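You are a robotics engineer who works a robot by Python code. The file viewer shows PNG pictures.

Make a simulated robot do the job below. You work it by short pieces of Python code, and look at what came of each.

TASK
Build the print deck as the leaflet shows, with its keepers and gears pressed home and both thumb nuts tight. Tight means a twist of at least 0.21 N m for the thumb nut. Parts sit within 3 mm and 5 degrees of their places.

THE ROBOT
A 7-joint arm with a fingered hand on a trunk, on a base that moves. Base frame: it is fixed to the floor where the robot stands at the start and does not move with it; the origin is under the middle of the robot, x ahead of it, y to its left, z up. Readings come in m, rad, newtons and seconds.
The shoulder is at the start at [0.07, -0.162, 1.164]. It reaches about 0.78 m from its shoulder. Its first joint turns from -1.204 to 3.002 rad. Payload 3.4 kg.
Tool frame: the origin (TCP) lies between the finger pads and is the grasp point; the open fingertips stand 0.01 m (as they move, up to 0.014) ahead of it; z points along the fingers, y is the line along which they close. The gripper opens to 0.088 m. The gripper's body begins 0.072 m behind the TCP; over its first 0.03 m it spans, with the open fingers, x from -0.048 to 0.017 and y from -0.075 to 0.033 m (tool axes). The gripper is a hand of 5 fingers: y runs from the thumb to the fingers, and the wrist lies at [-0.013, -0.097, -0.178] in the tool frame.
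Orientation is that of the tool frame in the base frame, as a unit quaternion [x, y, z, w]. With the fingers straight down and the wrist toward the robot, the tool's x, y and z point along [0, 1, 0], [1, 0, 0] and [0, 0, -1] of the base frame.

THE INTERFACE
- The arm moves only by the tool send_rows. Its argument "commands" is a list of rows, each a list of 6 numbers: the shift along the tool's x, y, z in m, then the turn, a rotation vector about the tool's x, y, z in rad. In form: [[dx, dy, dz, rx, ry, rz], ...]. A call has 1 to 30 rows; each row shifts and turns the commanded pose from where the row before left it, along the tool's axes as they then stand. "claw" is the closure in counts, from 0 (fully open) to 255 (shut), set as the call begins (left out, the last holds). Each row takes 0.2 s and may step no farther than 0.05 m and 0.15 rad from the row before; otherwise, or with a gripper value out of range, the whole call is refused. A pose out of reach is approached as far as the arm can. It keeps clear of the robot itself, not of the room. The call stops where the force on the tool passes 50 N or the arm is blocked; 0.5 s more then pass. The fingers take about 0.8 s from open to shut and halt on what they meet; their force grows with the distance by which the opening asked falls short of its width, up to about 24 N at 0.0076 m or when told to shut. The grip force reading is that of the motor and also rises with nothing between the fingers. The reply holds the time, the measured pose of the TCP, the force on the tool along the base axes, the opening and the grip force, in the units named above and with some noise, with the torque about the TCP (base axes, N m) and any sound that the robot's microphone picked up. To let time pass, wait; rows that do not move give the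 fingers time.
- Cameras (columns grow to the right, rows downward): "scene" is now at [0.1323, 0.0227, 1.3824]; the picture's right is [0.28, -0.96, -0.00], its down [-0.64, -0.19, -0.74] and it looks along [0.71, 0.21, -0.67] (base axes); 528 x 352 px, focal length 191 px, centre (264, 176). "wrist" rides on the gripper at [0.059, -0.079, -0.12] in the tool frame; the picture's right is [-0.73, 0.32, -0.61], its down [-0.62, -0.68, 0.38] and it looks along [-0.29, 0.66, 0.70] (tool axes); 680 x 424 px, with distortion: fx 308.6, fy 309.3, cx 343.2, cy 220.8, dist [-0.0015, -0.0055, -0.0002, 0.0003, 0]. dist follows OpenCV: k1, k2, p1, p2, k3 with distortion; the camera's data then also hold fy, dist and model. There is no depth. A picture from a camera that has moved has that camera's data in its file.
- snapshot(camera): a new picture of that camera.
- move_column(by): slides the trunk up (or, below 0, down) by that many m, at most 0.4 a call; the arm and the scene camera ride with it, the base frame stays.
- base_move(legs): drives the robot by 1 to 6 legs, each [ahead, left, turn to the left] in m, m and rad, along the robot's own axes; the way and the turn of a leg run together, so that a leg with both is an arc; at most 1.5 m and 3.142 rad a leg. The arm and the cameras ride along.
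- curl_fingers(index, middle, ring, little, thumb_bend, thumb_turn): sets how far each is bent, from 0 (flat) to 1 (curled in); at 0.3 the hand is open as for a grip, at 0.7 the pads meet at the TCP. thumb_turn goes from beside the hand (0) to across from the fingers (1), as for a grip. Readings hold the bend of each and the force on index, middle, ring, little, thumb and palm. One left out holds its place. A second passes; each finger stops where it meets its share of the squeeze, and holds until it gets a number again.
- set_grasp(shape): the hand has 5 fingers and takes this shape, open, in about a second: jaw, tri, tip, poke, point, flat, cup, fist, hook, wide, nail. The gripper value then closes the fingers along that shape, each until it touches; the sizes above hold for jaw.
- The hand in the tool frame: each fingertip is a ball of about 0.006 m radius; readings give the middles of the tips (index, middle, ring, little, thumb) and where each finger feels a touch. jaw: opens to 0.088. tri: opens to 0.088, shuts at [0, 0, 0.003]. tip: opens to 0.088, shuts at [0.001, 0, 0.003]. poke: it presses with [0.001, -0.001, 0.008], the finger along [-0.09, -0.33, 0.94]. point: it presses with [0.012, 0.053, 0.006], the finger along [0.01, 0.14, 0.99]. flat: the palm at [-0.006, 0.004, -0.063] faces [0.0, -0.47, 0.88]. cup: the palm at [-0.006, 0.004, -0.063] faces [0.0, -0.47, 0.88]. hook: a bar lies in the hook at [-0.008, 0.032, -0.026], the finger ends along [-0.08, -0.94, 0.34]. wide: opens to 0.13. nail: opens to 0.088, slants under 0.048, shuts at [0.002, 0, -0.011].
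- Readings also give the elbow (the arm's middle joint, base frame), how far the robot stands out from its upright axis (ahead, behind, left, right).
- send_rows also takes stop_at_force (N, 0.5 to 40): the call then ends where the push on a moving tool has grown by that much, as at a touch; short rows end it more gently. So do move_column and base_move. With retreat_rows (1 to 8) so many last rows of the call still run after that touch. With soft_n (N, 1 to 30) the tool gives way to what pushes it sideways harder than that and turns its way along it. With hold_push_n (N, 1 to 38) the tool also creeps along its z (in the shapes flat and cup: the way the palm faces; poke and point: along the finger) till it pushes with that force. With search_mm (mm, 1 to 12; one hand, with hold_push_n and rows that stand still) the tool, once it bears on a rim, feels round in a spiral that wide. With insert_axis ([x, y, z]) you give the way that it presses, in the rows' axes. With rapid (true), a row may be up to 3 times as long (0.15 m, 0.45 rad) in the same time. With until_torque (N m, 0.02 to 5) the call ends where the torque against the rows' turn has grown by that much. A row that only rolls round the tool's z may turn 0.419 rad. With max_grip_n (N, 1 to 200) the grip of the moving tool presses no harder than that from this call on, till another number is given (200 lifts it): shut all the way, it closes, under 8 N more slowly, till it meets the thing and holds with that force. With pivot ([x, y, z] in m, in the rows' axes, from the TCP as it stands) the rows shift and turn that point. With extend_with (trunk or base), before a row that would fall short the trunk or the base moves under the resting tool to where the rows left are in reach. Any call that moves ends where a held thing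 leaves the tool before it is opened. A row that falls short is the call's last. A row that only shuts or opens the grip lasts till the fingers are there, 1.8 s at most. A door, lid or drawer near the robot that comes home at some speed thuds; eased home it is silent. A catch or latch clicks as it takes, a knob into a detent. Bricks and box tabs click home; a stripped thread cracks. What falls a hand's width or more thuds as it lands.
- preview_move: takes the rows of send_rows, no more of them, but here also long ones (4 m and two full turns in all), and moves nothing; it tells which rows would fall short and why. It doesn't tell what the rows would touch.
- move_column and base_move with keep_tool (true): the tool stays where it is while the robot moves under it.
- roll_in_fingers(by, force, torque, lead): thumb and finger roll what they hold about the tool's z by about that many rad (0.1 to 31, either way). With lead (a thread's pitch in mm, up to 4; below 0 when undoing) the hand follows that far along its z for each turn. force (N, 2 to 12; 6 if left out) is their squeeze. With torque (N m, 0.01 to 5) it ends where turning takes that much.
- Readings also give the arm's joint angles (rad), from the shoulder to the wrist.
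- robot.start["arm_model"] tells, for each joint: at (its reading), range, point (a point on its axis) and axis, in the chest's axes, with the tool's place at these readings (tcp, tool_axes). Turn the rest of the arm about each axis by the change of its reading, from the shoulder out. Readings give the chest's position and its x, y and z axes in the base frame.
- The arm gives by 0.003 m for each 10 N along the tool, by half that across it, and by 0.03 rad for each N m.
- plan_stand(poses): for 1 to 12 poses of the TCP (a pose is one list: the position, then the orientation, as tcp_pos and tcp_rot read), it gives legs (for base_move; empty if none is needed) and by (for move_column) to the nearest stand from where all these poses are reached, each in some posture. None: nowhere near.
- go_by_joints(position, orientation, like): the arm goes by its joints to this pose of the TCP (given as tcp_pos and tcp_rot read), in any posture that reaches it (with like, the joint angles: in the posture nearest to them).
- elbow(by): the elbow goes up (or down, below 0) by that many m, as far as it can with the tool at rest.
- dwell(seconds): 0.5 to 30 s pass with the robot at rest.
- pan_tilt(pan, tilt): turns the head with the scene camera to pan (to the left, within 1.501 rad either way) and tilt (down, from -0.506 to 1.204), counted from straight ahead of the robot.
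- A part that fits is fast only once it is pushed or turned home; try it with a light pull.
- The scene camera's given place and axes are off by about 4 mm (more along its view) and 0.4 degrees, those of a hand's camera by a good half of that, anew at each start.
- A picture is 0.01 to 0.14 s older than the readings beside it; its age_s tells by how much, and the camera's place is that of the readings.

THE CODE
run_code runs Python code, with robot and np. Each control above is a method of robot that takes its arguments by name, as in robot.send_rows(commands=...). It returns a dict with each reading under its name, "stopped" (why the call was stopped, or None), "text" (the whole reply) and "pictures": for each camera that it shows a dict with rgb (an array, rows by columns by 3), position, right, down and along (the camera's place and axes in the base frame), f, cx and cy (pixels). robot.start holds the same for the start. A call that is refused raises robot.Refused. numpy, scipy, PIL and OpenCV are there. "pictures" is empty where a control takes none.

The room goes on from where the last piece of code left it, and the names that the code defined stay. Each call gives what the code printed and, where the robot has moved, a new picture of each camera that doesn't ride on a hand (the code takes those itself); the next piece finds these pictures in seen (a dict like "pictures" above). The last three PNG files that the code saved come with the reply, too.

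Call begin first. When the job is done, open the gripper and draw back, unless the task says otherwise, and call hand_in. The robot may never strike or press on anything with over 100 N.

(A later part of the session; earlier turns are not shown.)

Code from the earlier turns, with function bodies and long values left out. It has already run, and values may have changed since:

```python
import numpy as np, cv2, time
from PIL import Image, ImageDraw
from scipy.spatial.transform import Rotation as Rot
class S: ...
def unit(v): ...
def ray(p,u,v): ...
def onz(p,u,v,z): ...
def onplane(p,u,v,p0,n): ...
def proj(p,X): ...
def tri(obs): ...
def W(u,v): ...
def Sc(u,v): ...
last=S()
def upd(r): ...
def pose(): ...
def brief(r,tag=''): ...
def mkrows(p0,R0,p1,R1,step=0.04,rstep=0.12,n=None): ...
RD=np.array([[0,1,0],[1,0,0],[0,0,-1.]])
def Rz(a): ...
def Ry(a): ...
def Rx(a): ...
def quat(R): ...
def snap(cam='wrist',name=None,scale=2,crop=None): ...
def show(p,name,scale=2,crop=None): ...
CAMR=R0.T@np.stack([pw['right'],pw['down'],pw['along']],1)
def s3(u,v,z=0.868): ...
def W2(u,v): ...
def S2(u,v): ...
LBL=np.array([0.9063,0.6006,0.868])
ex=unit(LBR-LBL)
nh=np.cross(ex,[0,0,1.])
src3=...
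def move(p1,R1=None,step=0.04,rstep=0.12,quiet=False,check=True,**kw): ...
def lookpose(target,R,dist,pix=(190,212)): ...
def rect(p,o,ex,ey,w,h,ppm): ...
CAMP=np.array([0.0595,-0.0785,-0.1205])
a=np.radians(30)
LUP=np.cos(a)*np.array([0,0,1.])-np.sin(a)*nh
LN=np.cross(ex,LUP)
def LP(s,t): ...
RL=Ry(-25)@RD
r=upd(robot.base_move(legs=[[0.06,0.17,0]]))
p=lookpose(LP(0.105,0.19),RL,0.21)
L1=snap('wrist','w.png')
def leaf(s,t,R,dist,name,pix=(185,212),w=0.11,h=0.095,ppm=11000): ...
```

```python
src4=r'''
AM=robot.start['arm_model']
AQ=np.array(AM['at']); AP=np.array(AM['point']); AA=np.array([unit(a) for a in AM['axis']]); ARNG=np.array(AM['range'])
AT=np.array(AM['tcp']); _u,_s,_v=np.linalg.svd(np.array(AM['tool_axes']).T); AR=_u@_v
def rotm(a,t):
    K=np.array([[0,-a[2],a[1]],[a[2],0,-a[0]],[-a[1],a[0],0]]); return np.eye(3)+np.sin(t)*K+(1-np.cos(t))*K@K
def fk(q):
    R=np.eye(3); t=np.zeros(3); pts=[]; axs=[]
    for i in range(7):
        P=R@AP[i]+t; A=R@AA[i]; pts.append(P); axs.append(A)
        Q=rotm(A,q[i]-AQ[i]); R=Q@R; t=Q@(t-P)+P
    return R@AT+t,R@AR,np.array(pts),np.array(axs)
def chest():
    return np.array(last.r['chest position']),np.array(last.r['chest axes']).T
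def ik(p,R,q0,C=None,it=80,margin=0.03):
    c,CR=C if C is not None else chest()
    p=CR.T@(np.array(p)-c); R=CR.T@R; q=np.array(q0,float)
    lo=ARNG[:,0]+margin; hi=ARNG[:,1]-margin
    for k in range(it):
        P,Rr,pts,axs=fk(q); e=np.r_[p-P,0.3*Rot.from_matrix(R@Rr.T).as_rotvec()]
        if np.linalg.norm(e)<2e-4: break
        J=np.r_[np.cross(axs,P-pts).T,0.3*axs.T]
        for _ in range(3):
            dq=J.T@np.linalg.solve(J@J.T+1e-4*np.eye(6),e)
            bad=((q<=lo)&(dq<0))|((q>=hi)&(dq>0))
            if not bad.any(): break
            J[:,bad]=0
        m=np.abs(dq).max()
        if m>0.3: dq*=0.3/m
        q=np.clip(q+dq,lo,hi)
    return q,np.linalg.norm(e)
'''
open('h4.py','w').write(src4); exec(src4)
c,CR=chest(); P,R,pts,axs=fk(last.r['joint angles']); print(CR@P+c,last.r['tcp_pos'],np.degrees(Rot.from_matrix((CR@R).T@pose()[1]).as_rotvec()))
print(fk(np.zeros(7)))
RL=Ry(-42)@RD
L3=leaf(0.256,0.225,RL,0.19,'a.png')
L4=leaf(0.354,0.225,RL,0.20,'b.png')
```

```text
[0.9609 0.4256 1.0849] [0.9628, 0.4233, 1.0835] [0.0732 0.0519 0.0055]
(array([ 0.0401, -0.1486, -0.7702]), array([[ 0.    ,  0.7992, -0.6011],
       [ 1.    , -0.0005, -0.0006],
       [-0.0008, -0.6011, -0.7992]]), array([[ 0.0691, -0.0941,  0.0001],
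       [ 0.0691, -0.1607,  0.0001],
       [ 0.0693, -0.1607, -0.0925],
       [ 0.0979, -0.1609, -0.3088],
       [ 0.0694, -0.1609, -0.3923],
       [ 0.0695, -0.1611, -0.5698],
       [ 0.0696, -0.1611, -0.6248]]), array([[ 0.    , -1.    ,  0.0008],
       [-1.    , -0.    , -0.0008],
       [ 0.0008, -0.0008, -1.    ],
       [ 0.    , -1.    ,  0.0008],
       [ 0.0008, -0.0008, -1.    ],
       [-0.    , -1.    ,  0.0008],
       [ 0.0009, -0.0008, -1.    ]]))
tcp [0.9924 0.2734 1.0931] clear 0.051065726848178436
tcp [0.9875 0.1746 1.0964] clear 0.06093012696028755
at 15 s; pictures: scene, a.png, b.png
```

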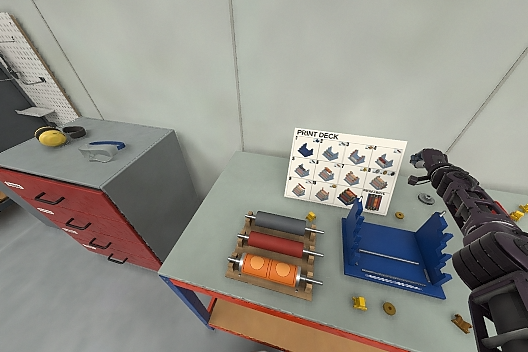

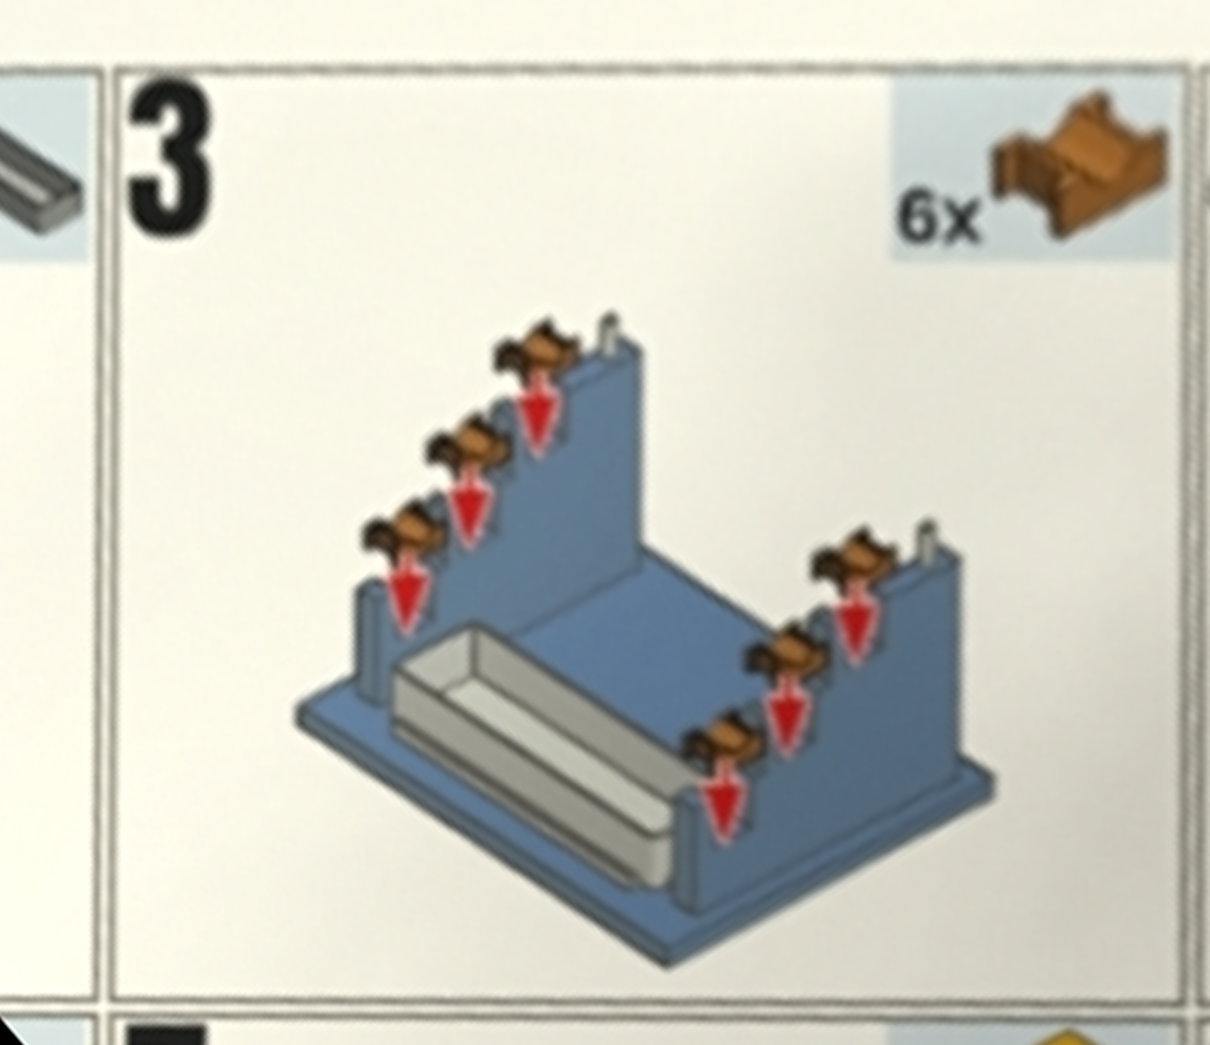

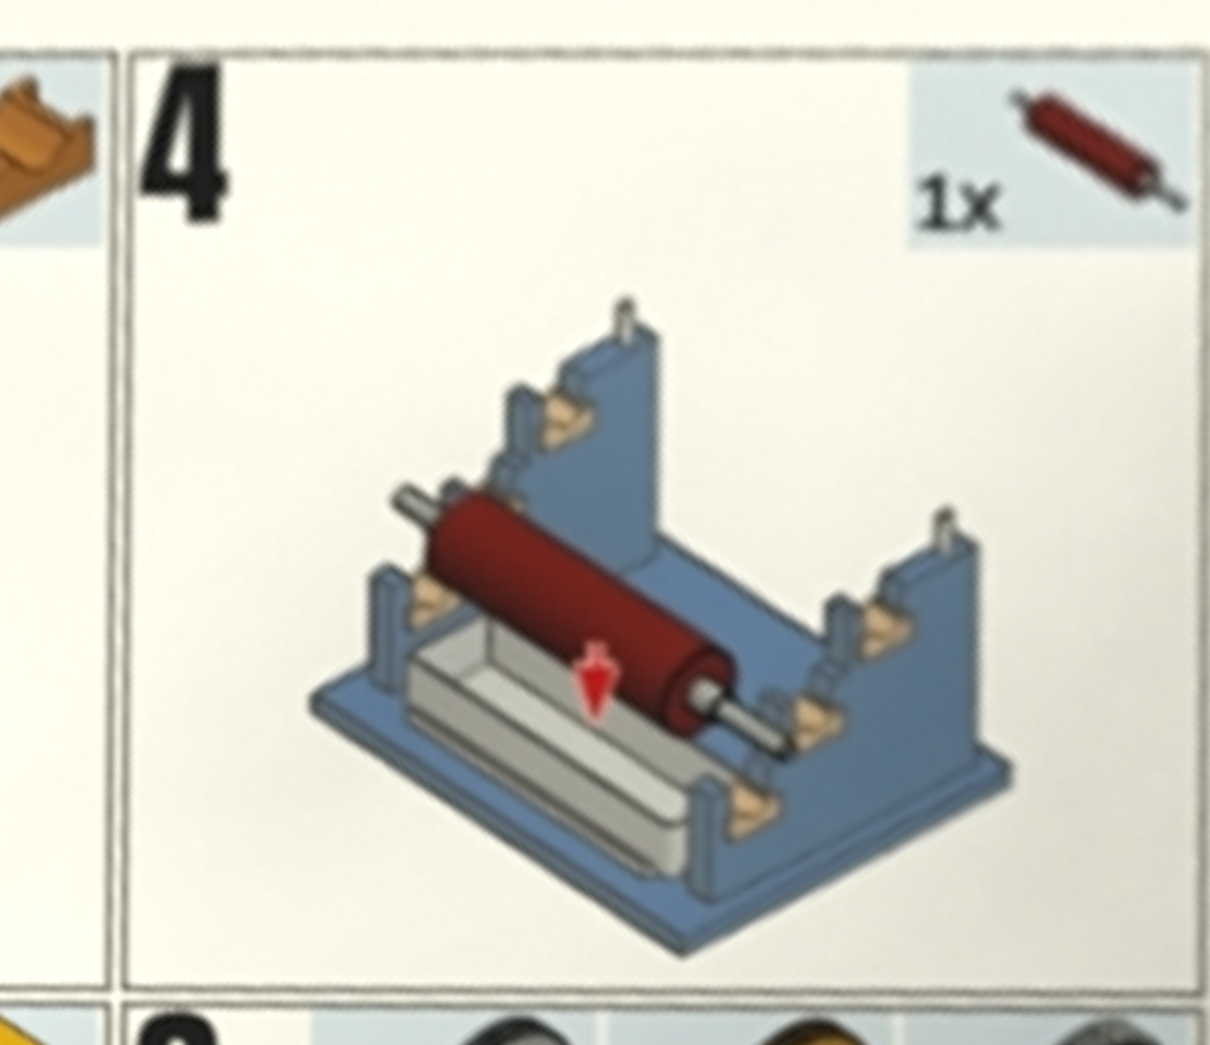

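```python
RL2=Ry(-15)@RD
move([0.93,0.18,1.10],Ry(-25)@RD,quiet=True)
L8=leaf(0.354,0.14,RL2,0.19,'a.png')
L7=leaf(0.256,0.14,RL2,0.19,'b.png')
L12=leaf(0.354,0.055,Ry(-3)@RD,0.225,'c.png',pix=(200,260))
print(last.r['joint angles'],last.r['contact_force'])
```

```text
tcp [0.9725 0.1736 1.033 ] clear 0.04227878391699695
PREVIEW: would fall short: row 2, 3 (row 2: the arm is stretched; short by 0.008 m and 0.017 rad; no clear posture reaches the last pose from here; it does with the base 0.1 m ahead and 0.0 to the left; with extend_with the robot looks for a place from which the rows are in reach)
fingertips at the last pose, as now bent (base frame): [[0.956, 0.177, 1.076], [0.954, 0.165, 1.076], [0.951, 0.152, 1.08], [0.95, 0.142, 1.083], [0.983, 0.189, 1.05]]
Traceback (most recent call last):
  File "code11", line 4, in <module>
    L8=leaf(0.354,0.14,RL2,0.19,'a.png')
  File "code9", line 4, in leaf
    move(p,R,step=0.03,quiet=True)
    ~~~~^^^^^^^^^^^^^^^^^^^^^^^^^^
RuntimeError: not reachable
at 17 s; pictures: scene
```

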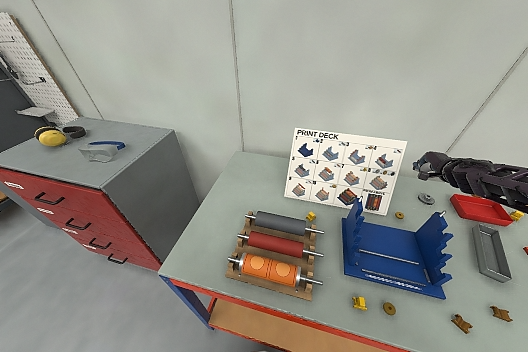

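```python
src5=r'''
def goto_base(x,y,h,**kw):
    x0,y0,h0=last.r['robot x, y, heading']; d=np.array([x-x0,y-y0]); 
    a=np.cos(h0)*d[0]+np.sin(h0)*d[1]; l=-np.sin(h0)*d[0]+np.cos(h0)*d[1]
    legs=[]
    if np.hypot(a,l)>0.004: legs.append([float(a),float(l),0.])
    if abs(h-h0)>0.02: legs.append([0.,0.,float(h-h0)])
    if not legs: return last.r
    r=upd(robot.base_move(legs=legs,**kw)); brief(r,'base'); print('   base',r['robot x, y, heading']); return r
def head(target):
    x0,y0,h0=last.r['robot x, y, heading']; c,_=chest(); o=c+np.array([0.1*np.cos(h0),0.1*np.sin(h0),0.22])
    d=np.array(target)-o; pan=np.arctan2(d[1],d[0])-h0; tilt=np.arctan2(-d[2],np.hypot(d[0],d[1]))
    return upd(robot.pan_tilt(pan=float(np.clip(pan,-1.5,1.5)),tilt=float(np.clip(tilt,-0.5,1.2))))
'''
open('h5.py','w').write(src5); exec(src5)
move([0.78,0.12,1.2],Ry(-25)@RD,quiet=True)
goto_base(0.205,0.36,0.6)
print(last.r['stands out'],last.r['chest position'])
head([0.75,0.22,0.9])
move([0.85,0.2,1.15],RL2)
L8=leaf(0.354,0.14,RL2,0.19,'a.png')
L7=leaf(0.256,0.14,RL2,0.19,'b.png')
L12=leaf(0.354,0.055,Ry(-3)@RD,0.225,'c.png',pix=(200,260))
print(last.r['joint angles'],last.r['contact_force'])
```

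```text
base t=22.5 p=[0.9066, 0.3757, 1.1997] F=[-0.1, 0.8, -0.5] T=[-0.01, 0.01, 0.02] w=0.0002 ff=[0.0, 0.0, 0.1, 0.0, 0.0, 0.0] stop=None
   base [0.2033, 0.3613, 0.612]
[0.598, 0.261, 0.261, 0.519] [0.2078, 0.3575, 1.2849]
 t=26.8 p=[0.8491, 0.2008, 1.1526] F=[-0.8, 0.3, -0.1] T=[0.01, -0.02, -0.02] w=0.0002 ff=[0.0, 0.1, 0.0, 0.0, 0.1, 0.0] stop=None
   > joints allow a turn about the tool's z of: [0.349, -1.92]
   err mm [-0.9  0.8  2.6] deg [ 0.08 -0.03  0.01] q [2.335, 1.747, -2.189, 1.988, 0.787, -1.178, 0.976]
tcp [0.9725 0.1736 1.033 ] clear 0.04227878391699695
tcp [0.9681 0.2715 1.0332] clear 0.04227878391699687
tcp [0.9388 0.1951 1.0022] clear 0.05516435727540825
[1.876, 1.316, -2.295, 1.292, 1.196, -0.634, 0.897] [0.0, 0.0, -0.5]
at 31 s; pictures: scene, a.png, b.png, c.png
```

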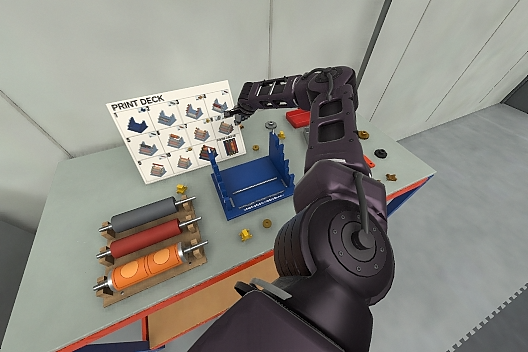

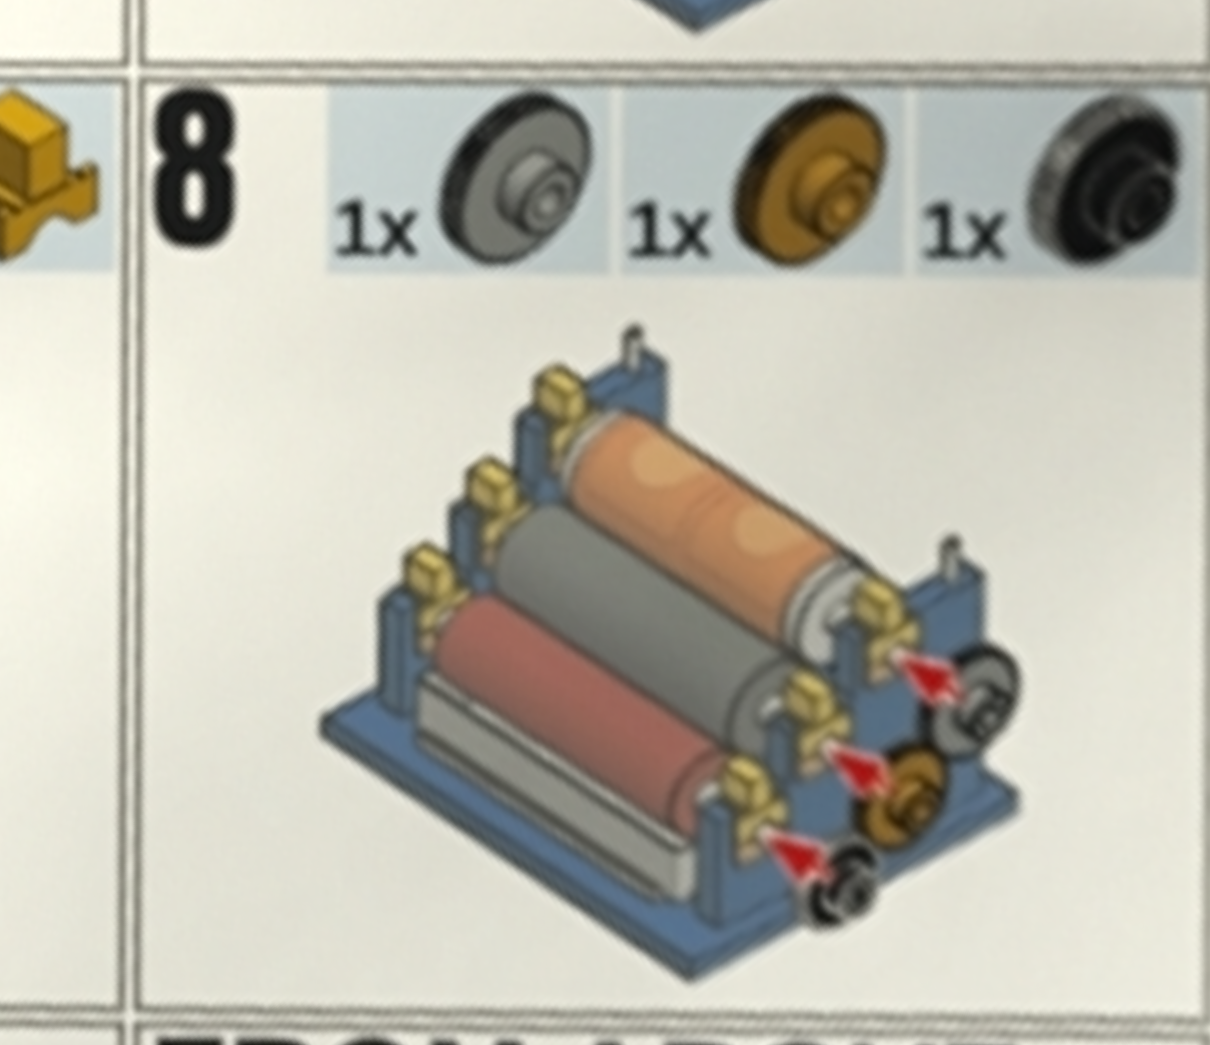

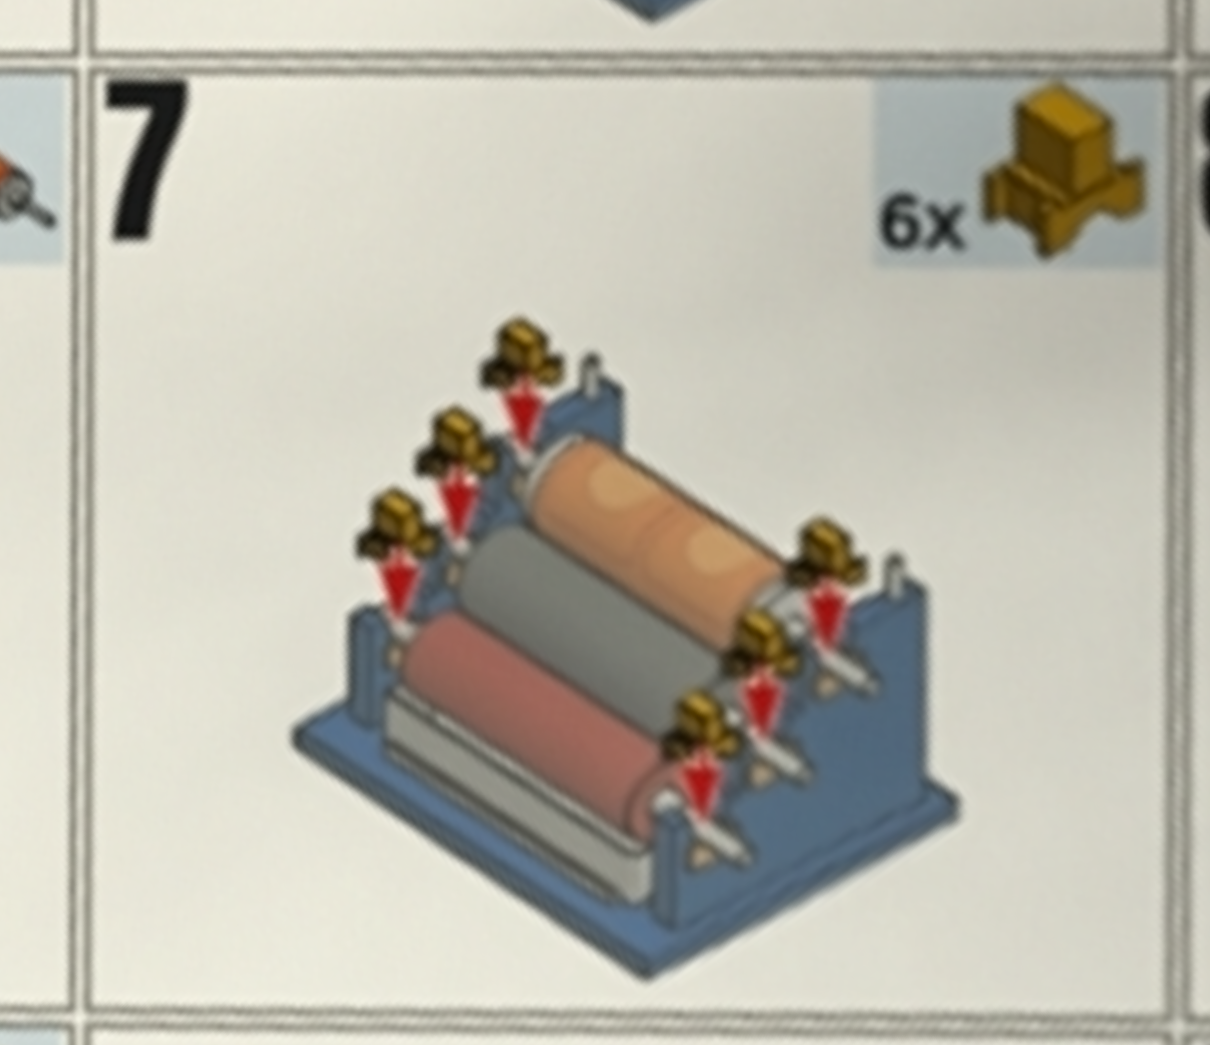

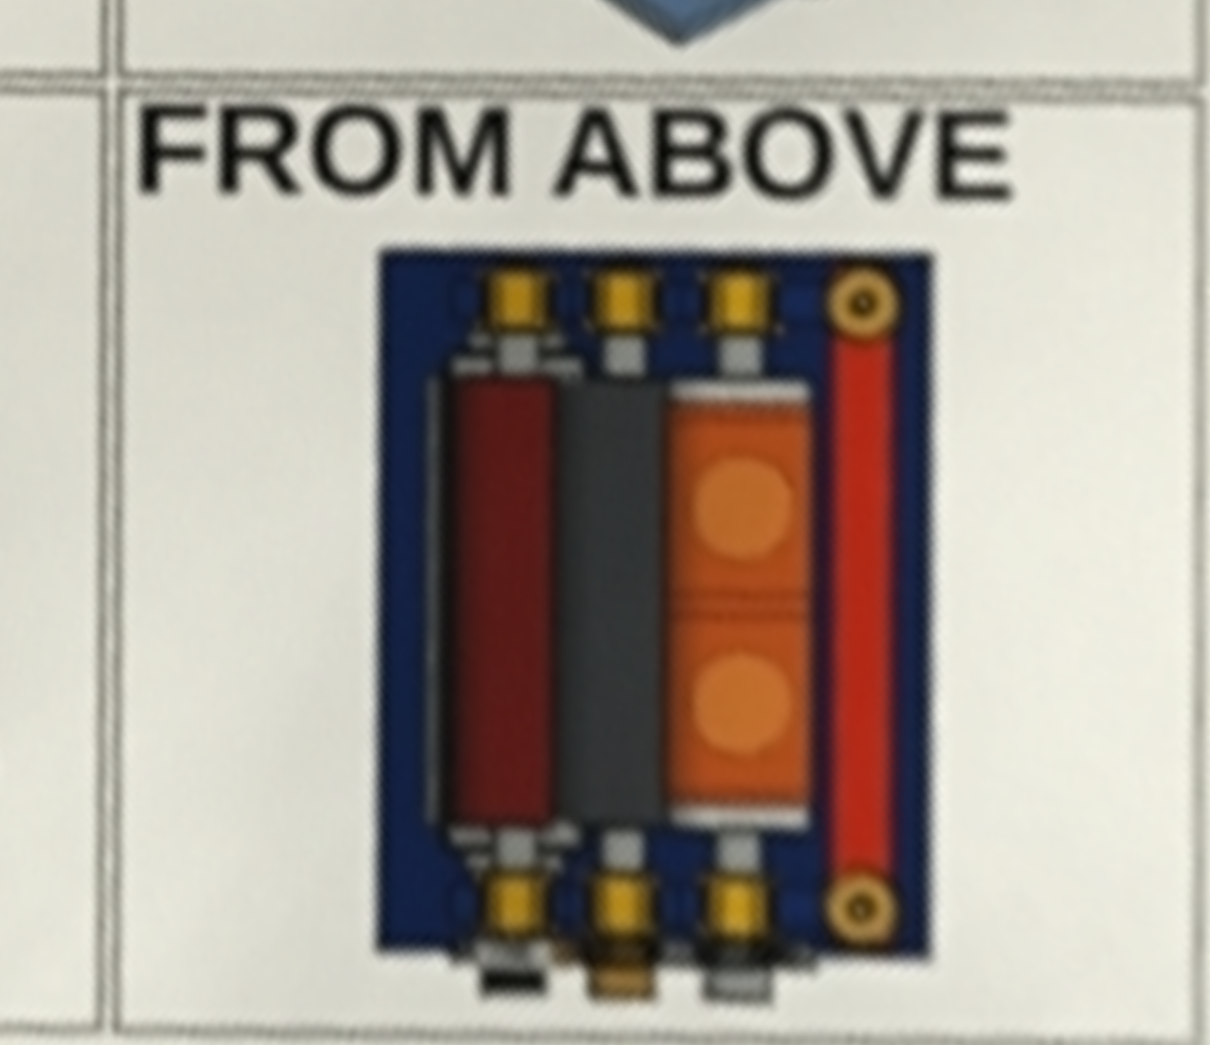

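```python
move([0.90,0.21,1.12],Ry(-3)@RD,quiet=True)
L11=leaf(0.256,0.055,Ry(-3)@RD,0.27,'a.png',pix=(200,260))
move([0.88,0.30,1.12],Ry(-3)@RD,quiet=True)
move([0.88,0.45,1.12],Ry(-3)@RD,quiet=True)
L10=leaf(0.157,0.055,Ry(-3)@RD,0.27,'b.png',pix=(200,260))
L9=leaf(0.06,0.055,Ry(-3)@RD,0.25,'c.png',pix=(200,260))
```

```text
tcp [0.9153 0.2942 1.0431] clear 0.09199965799066843
tcp [0.9109 0.3931 1.0434] clear 0.09199965799066837
tcp [0.915  0.4895 1.0255] clear 0.07562841322833048
at 40 s; pictures: scene, a.png, b.png, c.png
```

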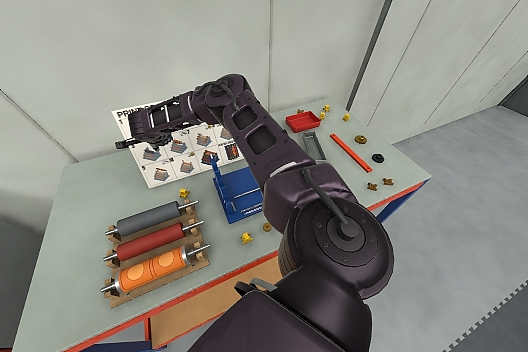

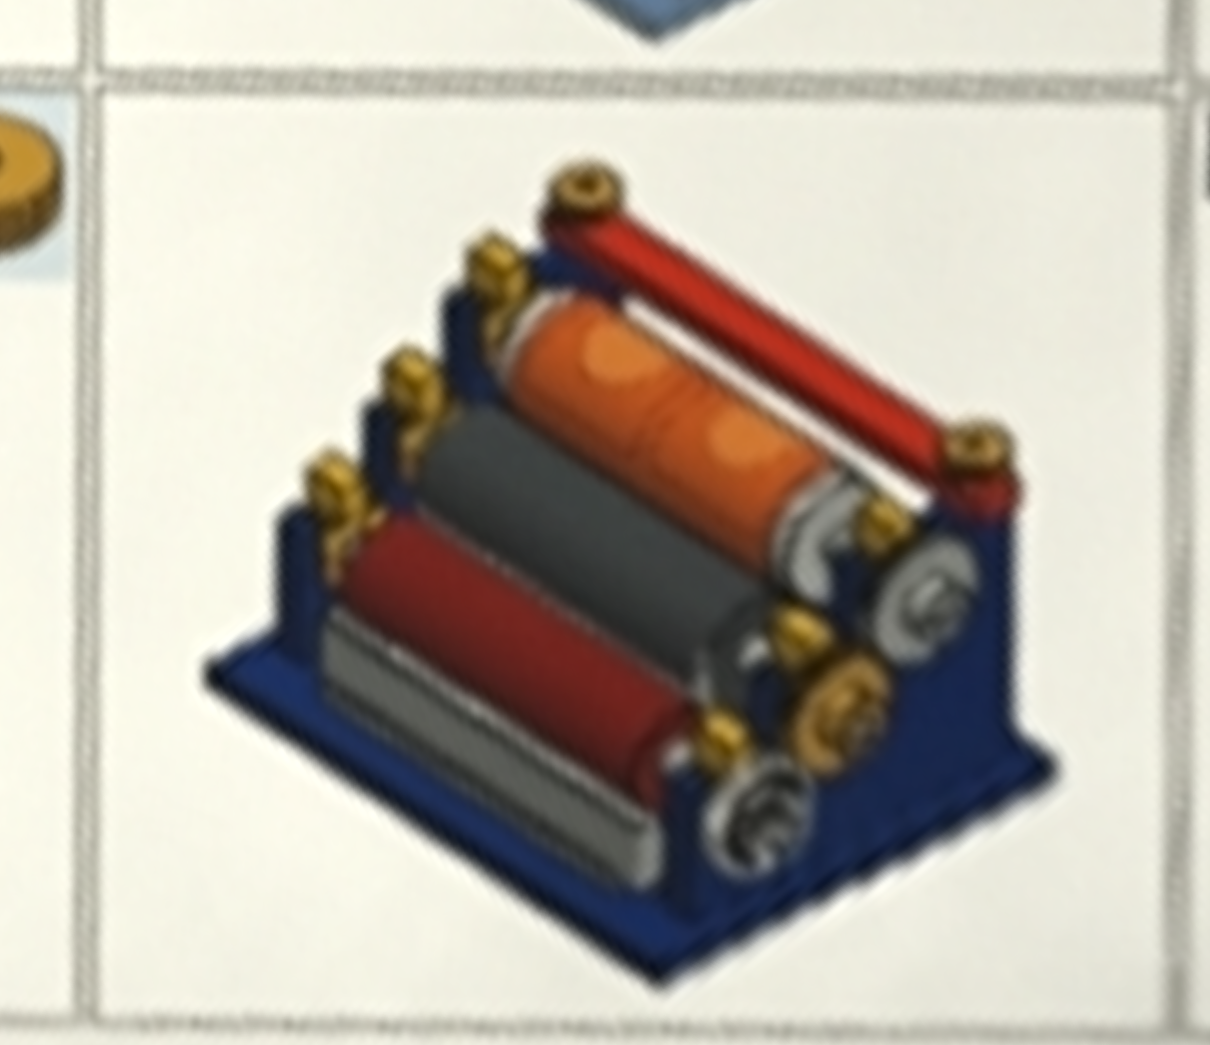

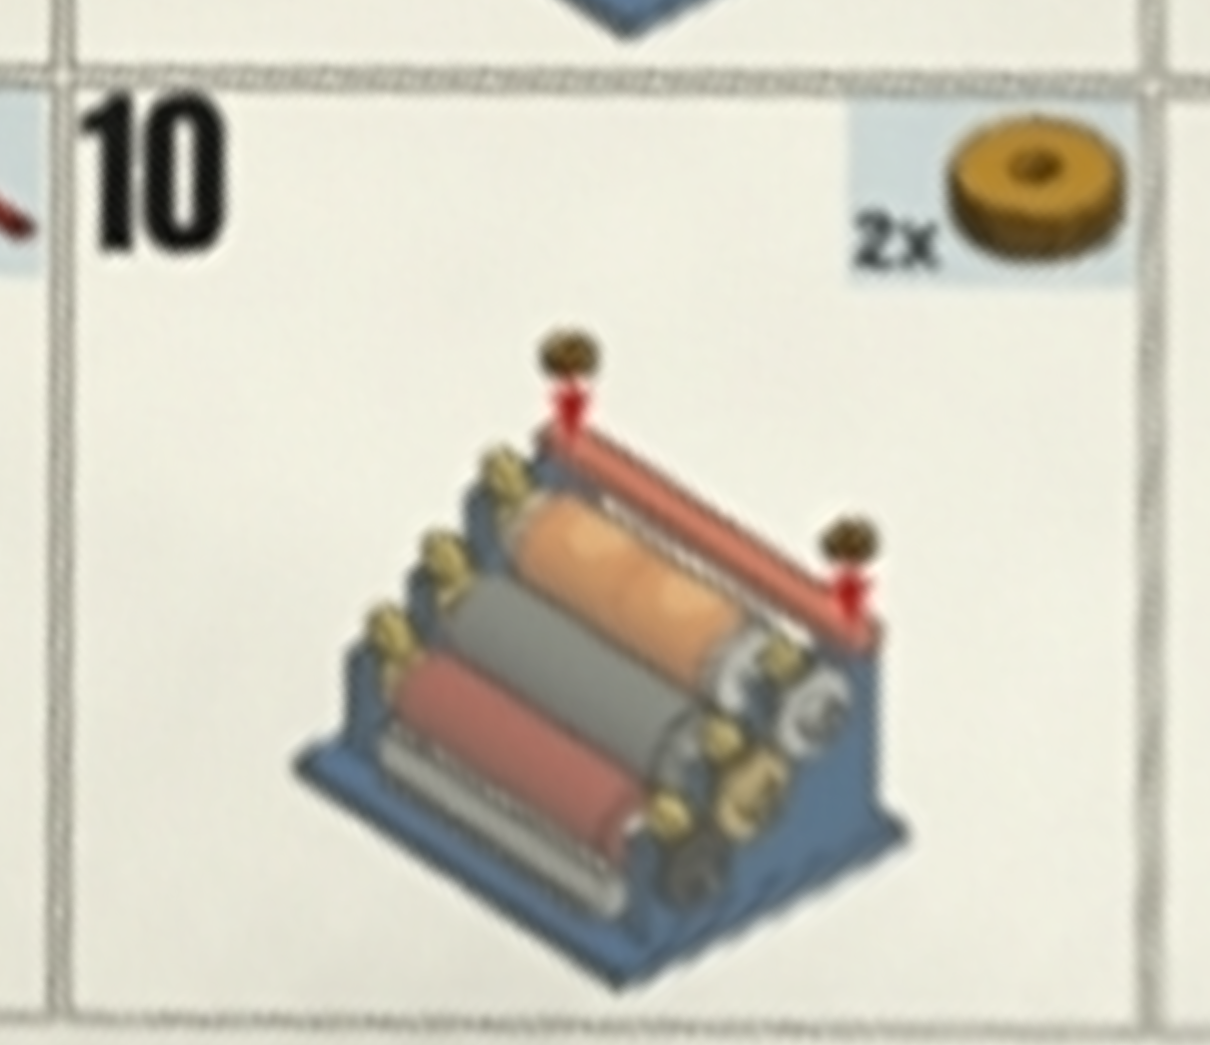

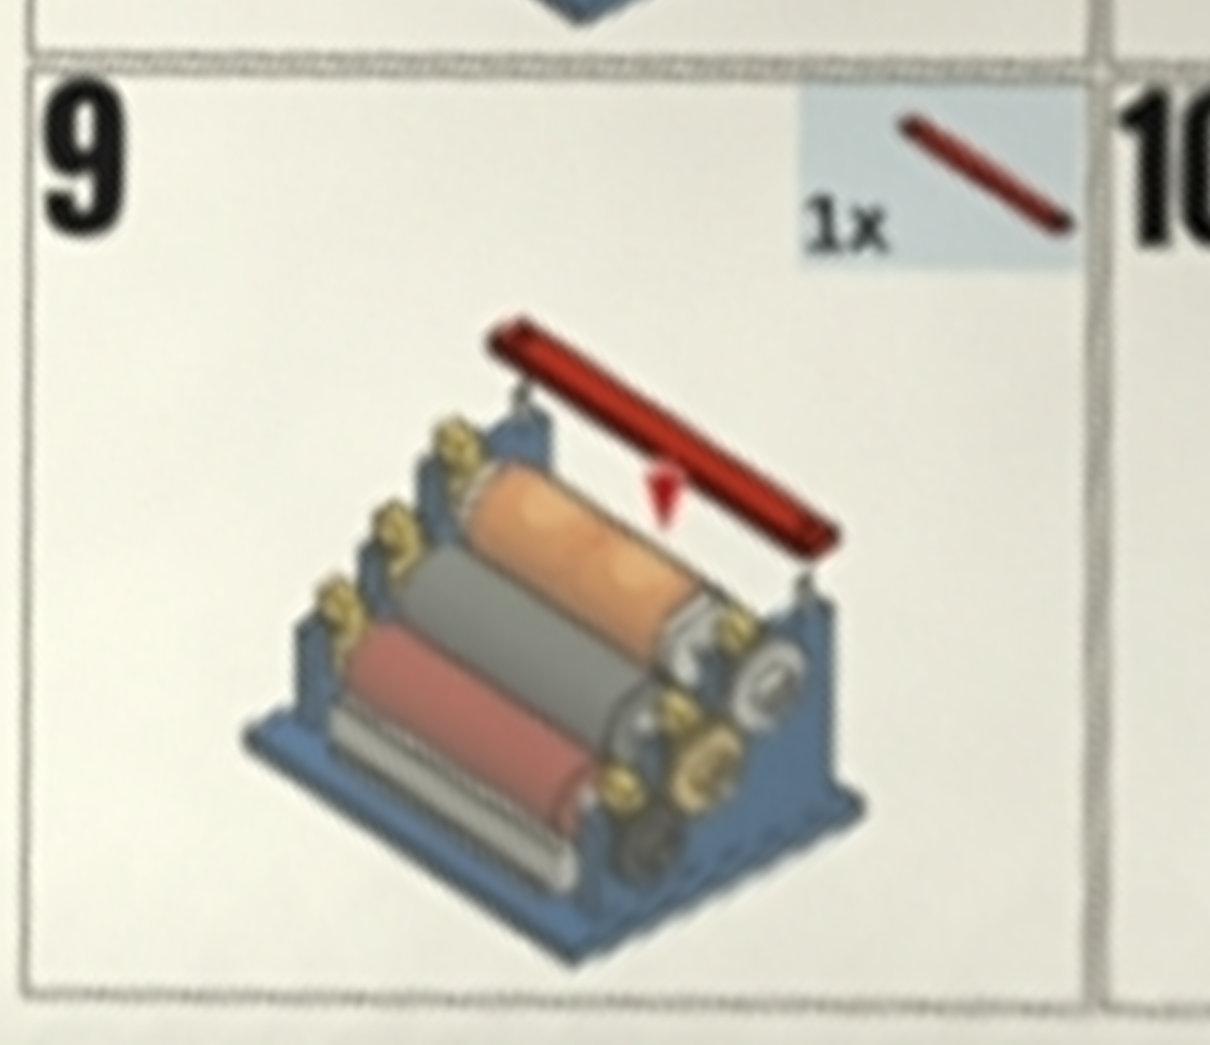

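```python
move([0.80,0.45,1.13],RD,quiet=True)
move([0.66,0.20,1.13],RD,quiet=True)
A=[];B=[];Q=[];Cc=[]
for i in range(10):
    r=upd(robot.dwell(seconds=0.5)); p=snap('wrist')
    P,R=pose(); c,CR=chest(); Pf,Rf,_,_=fk(r['joint angles'])
    print(P,np.degrees(Rot.from_matrix(R@RD.T).as_rotvec()).round(2),p['position'],R.T@(p['position']-P),CR@Pf+c,r['robot x, y, heading'],r['contact_force'])
show(p,'w.png')
```

```text
PREVIEW: would fall short: row 5, 6, 7, 8 (row 5: joint 3, 6 at its end (1 is at the shoulder); short by 0.036 m and 0.0 rad; the last pose is in reach with the trunk moved by -0.1 m; with extend_with the robot looks for a place from which the rows are in reach)
fingertips at the last pose, as now bent (base frame): [[0.657, 0.205, 1.177], [0.655, 0.193, 1.177], [0.653, 0.18, 1.182], [0.653, 0.17, 1.185], [0.676, 0.217, 1.145]]
Traceback (most recent call last):
  File "code14", line 3, in <module>
    move([0.66,0.20,1.13],RD,quiet=True)
    ~~~~^^^^^^^^^^^^^^^^^^^^^^^^^^^^^^^^
RuntimeError: not reachable
at 41 s; pictures: scene
```

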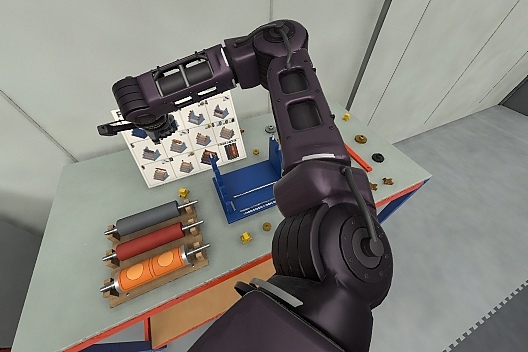

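```python
src6=r'''
SH=np.array([0.0691,-0.1607,0.0]); E0=np.array([0.0288,0,-0.3089]); F0=np.array([-0.0284,0,-0.261])
T0,TR0,_p,_a=fk(np.zeros(7)); WT=TR0.T@(_p[5]-T0)
_q4=np.linspace(0.22,2.513,400); _d4=np.array([np.linalg.norm(E0+rotm([0,-1,0],t)@F0) for t in _q4])
def chest_at(x,y,h,z): return np.array([x,y,z]),Rz(np.degrees(h))
PSI=np.radians(np.arange(0,360,5.))
def iks(p,R,C=None):
    c,CR=C if C is not None else chest()
    pc=CR.T@(np.array(p)-c); Rc=CR.T@R; w=pc+Rc@WT-SH; d=np.linalg.norm(w)
    if d>_d4[0] or d<_d4[-1]: return np.zeros((0,7)),np.zeros((0,3)),np.zeros(0)
    q4=np.interp(d,_d4[::-1],_d4[::-1]*0+_q4[::-1]); R4=rotm([0,-1,0],q4); w0=E0+R4@F0
    Ra=Rot.align_vectors([w],[w0])[0]; Rs=Rot.from_rotvec(PSI[:,None]*(w/d))*Ra
    import warnings
    with warnings.catch_warnings():
        warnings.simplefilter('ignore')
        e=-Rs.as_euler('YXZ'); Rw=(Rs*Rot.from_matrix(R4)).inv()*Rot.from_matrix(Rc@TR0.T); g=-Rw.as_euler('ZYZ')
    el=(Rs.apply(E0)+SH)@CR.T+c
    out=[];els=[]
    for e_ in (e,np.c_[e[:,0]+np.pi,np.pi-e[:,1],e[:,2]+np.pi]):
        for g_ in (g,np.c_[g[:,0]+np.pi,-g[:,1],g[:,2]+np.pi]):
            q=np.c_[e_,np.full(len(e),q4),g_]; q=(q+np.pi)%(2*np.pi)-np.pi; out.append(q); els.append(el)
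    q=np.vstack(out); el=np.vstack(els)
    m=np.minimum(q-ARNG[:,0],ARNG[:,1]-q); m[:,3]=np.minimum(q4-0.35,2.513-q4); m=m.min(1)
    ok=m>0
    return q[ok],el[ok],m[ok]
def best(p,R,C=None,zmin=1.08):
    q,el,m=iks(p,R,C)
    if len(q)==0: return None,-1
    ok=(el[:,2]>zmin)&(q[:,0]>0)&(q[:,2]<0.8)
    if not ok.any(): return None,-0.5
    i=np.argmax(np.where(ok,m,-9)); return q[i],m[i]
'''
open('h6.py','w').write(src6); exec(src6)
print(WT)
q,el,m=iks(*pose()); i=np.argmin(np.abs(q-last.r['joint angles']).sum(1)); print(q[i],last.r['joint angles'],el[i],last.r['elbow'],best(*pose()))
for i in range(10):
    r=upd(robot.dwell(seconds=0.5)); p=snap('wrist')
    P,R=pose(); c,CR=chest(); Pf,Rf,_,_=fk(r['joint angles'])
    print(P,np.degrees(Rot.from_matrix(R@RD.T).as_rotvec()).round(2),p['position'],R.T@(p['position']-P),CR@Pf+c,r['robot x, y, heading'],r['contact_force'])
```

```text
[-0.0127 -0.0969 -0.1778]
[ 2.0484  0.9242 -2.1277  1.8714  1.1254 -1.3149  1.6257] [2.046, 0.923, -2.124, 1.878, 1.121, -1.321, 1.634] [0.6446 0.1864 1.3634] [0.642, 0.1889, 1.3667] (array([ 2.2075,  0.8429, -2.3681,  1.8714,  1.1944, -1.1773,  1.6889]), np.float64(0.19756720113334447))
[0.7996 0.4498 1.1313] [ 0.   -0.16 -0.16] [0.7214 0.51   1.2518] [ 0.06   -0.078  -0.1207] [0.798  0.4501 1.1315] [0.2033, 0.3613, 0.612] [-0.1, -0.4, 0.4]
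[0.7996 0.4499 1.1313] [ 0.   -0.16 -0.16] [0.7215 0.5101 1.2518] [ 0.06   -0.0779 -0.1207] [0.7987 0.45   1.1316] [0.2033, 0.3613, 0.612] [0.2, -0.7, 0.8]
[0.7996 0.4499 1.1313] [ 0.   -0.16 -0.16] [0.7215 0.5101 1.2518] [ 0.06   -0.0779 -0.1207] [0.7987 0.45   1.1316] [0.2033, 0.3613, 0.612] [-0.1, 0.9, 0.3]
[0.7996 0.4499 1.1313] [ 0.   -0.16 -0.16] [0.7215 0.5101 1.2518] [ 0.06   -0.0779 -0.1207] [0.7987 0.45   1.1316] [0.2033, 0.3613, 0.612] [0.0, 0.4, -0.9]
[0.7997 0.4499 1.1313] [ 0.   -0.16 -0.16] [0.7215 0.5101 1.2518] [ 0.06   -0.078  -0.1207] [0.7987 0.45   1.1316] [0.2033, 0.3613, 0.612] [-0.4, 0.9, -0.2]
[0.7997 0.4499 1.1313] [ 0.   -0.16 -0.16] [0.7215 0.5101 1.2518] [ 0.06   -0.078  -0.1207] [0.7987 0.45   1.1316] [0.2033, 0.3613, 0.612] [-0.6, 0.8, -0.7]
[0.7997 0.4499 1.1313] [ 0.   -0.16 -0.16] [0.7215 0.5101 1.2518] [ 0.06   -0.078  -0.1207] [0.7987 0.45   1.1316] [0.2033, 0.3613, 0.612] [-0.8, 0.5, 0.0]
[0.7997 0.4499 1.1313] [ 0.   -0.16 -0.16] [0.7215 0.5101 1.2518] [ 0.06   -0.078  -0.1207] [0.7987 0.45   1.1316] [0.2033, 0.3613, 0.612] [0.0, -0.6, -0.6]
[0.7996 0.4499 1.1313] [ 0.   -0.16 -0.16] [0.7215 0.5101 1.2518] [ 0.06   -0.0779 -0.1207] [0.7987 0.45   1.1316] [0.2033, 0.3613, 0.612] [-0.1, 0.2, 0.1]
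[0.7997 0.4499 1.1313] [ 0.   -0.16 -0.16] [0.7215 0.5101 1.2518] [ 0.06   -0.078  -0.1207] [0.7987 0.45   1.1316] [0.2033, 0.3613, 0.612] [0.0, -0.1, -0.2]
at 46 s; pictures: scene
```

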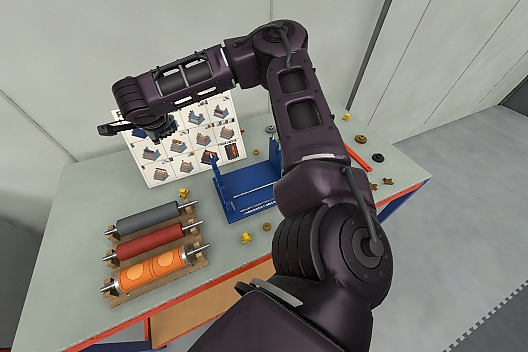

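```python
def RY(phi): return Rz(phi)@RD
def search(poses,xs=(0.05,0.12,0.2),ys=np.arange(-0.2,0.9,0.1),hs=(-0.4,0,0.4,0.8),zs=(1.15,1.25,1.35,1.43),top=6):
    res=[]
    for x in xs:
        for y in ys:
            for h in hs:
                for z in zs:
                    C=chest_at(x,y,h,z); mm=9
                    for p,R in poses:
                        mm=min(mm,best(p,R,C)[1])
                        if mm<=0: break
                    if mm>0: res.append((round(float(mm),2),x,round(float(y),2),h,z))
    res.sort(reverse=True); return res[:top]
t=time.time()
slots=[(0.697,0.095,0.93),(0.785,0.097,1.0),(0.69,0.33,0.93),(0.78,0.335,1.0),(0.74,0.21,1.08)]
for phi in (0,90,-90):
    print(phi,search([(p,RY(phi)) for p in slots]),time.time()-t)
```

```text
0 [(0.63, 0.2, 0.5, 0.4, 1.43), (0.58, 0.12, 0.4, 0.8, 1.35), (0.54, 0.12, 0.3, 0.4, 1.43), (0.53, 0.2, 0.5, 0, 1.35), (0.53, 0.12, 0.4, 0.8, 1.43), (0.51, 0.12, 0.4, 0.4, 1.35)] 2.0240275859832764
90 [(0.7, 0.2, 0.1, 0.8, 1.35), (0.65, 0.2, 0.2, 0.8, 1.43), (0.58, 0.2, 0.0, 0.8, 1.25), (0.57, 0.2, 0.2, 0.8, 1.25), (0.57, 0.2, 0.1, 0.8, 1.43), (0.55, 0.2, 0.1, 0.4, 1.25)] 2.5902907848358154
-90 [(0.18, 0.2, 0.5, 0.8, 1.43), (0.17, 0.2, 0.6, 0.8, 1.15), (0.15, 0.2, 0.6, 0.8, 1.25), (0.13, 0.2, 0.6, 0.8, 1.35), (0.06, 0.2, 0.4, 0.4, 1.43), (0.06, 0.12, 0.4, 0.8, 1.43)] 3.162022113800049
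at 46 s; pictures: none, as the robot has not moved
```

```python
src7=r'''
V={}
def view(name,show_=None,n=2,scale=2):
    ps=[robot.snapshot(camera='wrist')['pictures']['wrist'] for i in range(n)]
    p=dict(ps[-1]); p['rgb']=np.mean([a['rgb'].astype(float) for a in ps],0).round().astype(np.uint8)
    p['tcp']=pose(); p['q']=last.r['joint angles']; p['base']=last.r['robot x, y, heading']; p['tips']=last.r['fingertips']; p['chest']=chest()
    V[name]=p
    if show_: show(p,show_,scale)
    return p
def RY(phi): return Rz(phi)@RD
'''
open('h7.py','w').write(src7); exec(src7)
r=upd(robot.move_column(by=0.135,keep_tool=True)); brief(r); print(r['chest position'],r['joint angles'])
move([0.76,0.30,1.12],RD)
view('f1','a.png')
move([0.74,0.07,1.10],RD)
view('f2','b.png')
move([0.76,0.16,1.09],RY(60))
view('f3','c.png')
```

```text
t=48.7 p=[0.7992, 0.4498, 1.1303] F=[0.4, 0.0, 0.0] T=[0.01, 0.01, 0.01] w=0.0002 ff=[0.1, 0.0, 0.1, 0.0, 0.0, 0.0] stop=None
[0.2077, 0.3593, 1.418] [1.749, 0.86, -2.22, 1.806, 0.84, -1.134, 1.873]
 t=49.9 p=[0.761, 0.2975, 1.1236] F=[1.3, 0.3, 1.0] T=[0.0, 0.0, -0.03] w=0.0002 ff=[0.0, 0.0, 0.0, 0.1, 0.0, 0.0] stop=None
   > joints allow a turn about the tool's z of: [1.047, -0.698]
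   err mm [ 1.  -2.5  3.6] deg [ 0.16 -0.32  0.4 ] q [1.756, 1.428, -2.22, 2.136, 0.614, -1.124, 1.663]
 t=52.4 p=[0.7393, 0.0733, 1.0981] F=[0.6, 0.6, -0.3] T=[0.01, -0.01, 0.0] w=0.0002 ff=[0.1, 0.0, 0.1, 0.0, 0.1, 0.0] stop=None
   > joints allow a turn about the tool's z of: [1.047, -0.175]
   err mm [-0.7  3.3 -1.9] deg [-0.24 -0.08  0.  ] q [1.567, 2.004, -2.103, 1.902, 0.757, -0.59, 1.002]
 t=54.7 p=[0.7609, 0.1588, 1.0898] F=[-0.4, -0.1, 0.3] T=[-0.02, -0.02, -0.01] w=0.0002 ff=[0.1, 0.1, 0.0, 0.0, 0.0, 0.0] stop=None
   > joints allow a turn about the tool's z of: [0.175, -1.222]
   err mm [ 0.9 -1.2 -0.2] deg [ 0.06  0.22 -0.02] q [1.471, 1.728, -2.056, 1.578, 2.29, -0.545, -1.124]
at 55 s; pictures: scene, a.png, b.png, c.png
```

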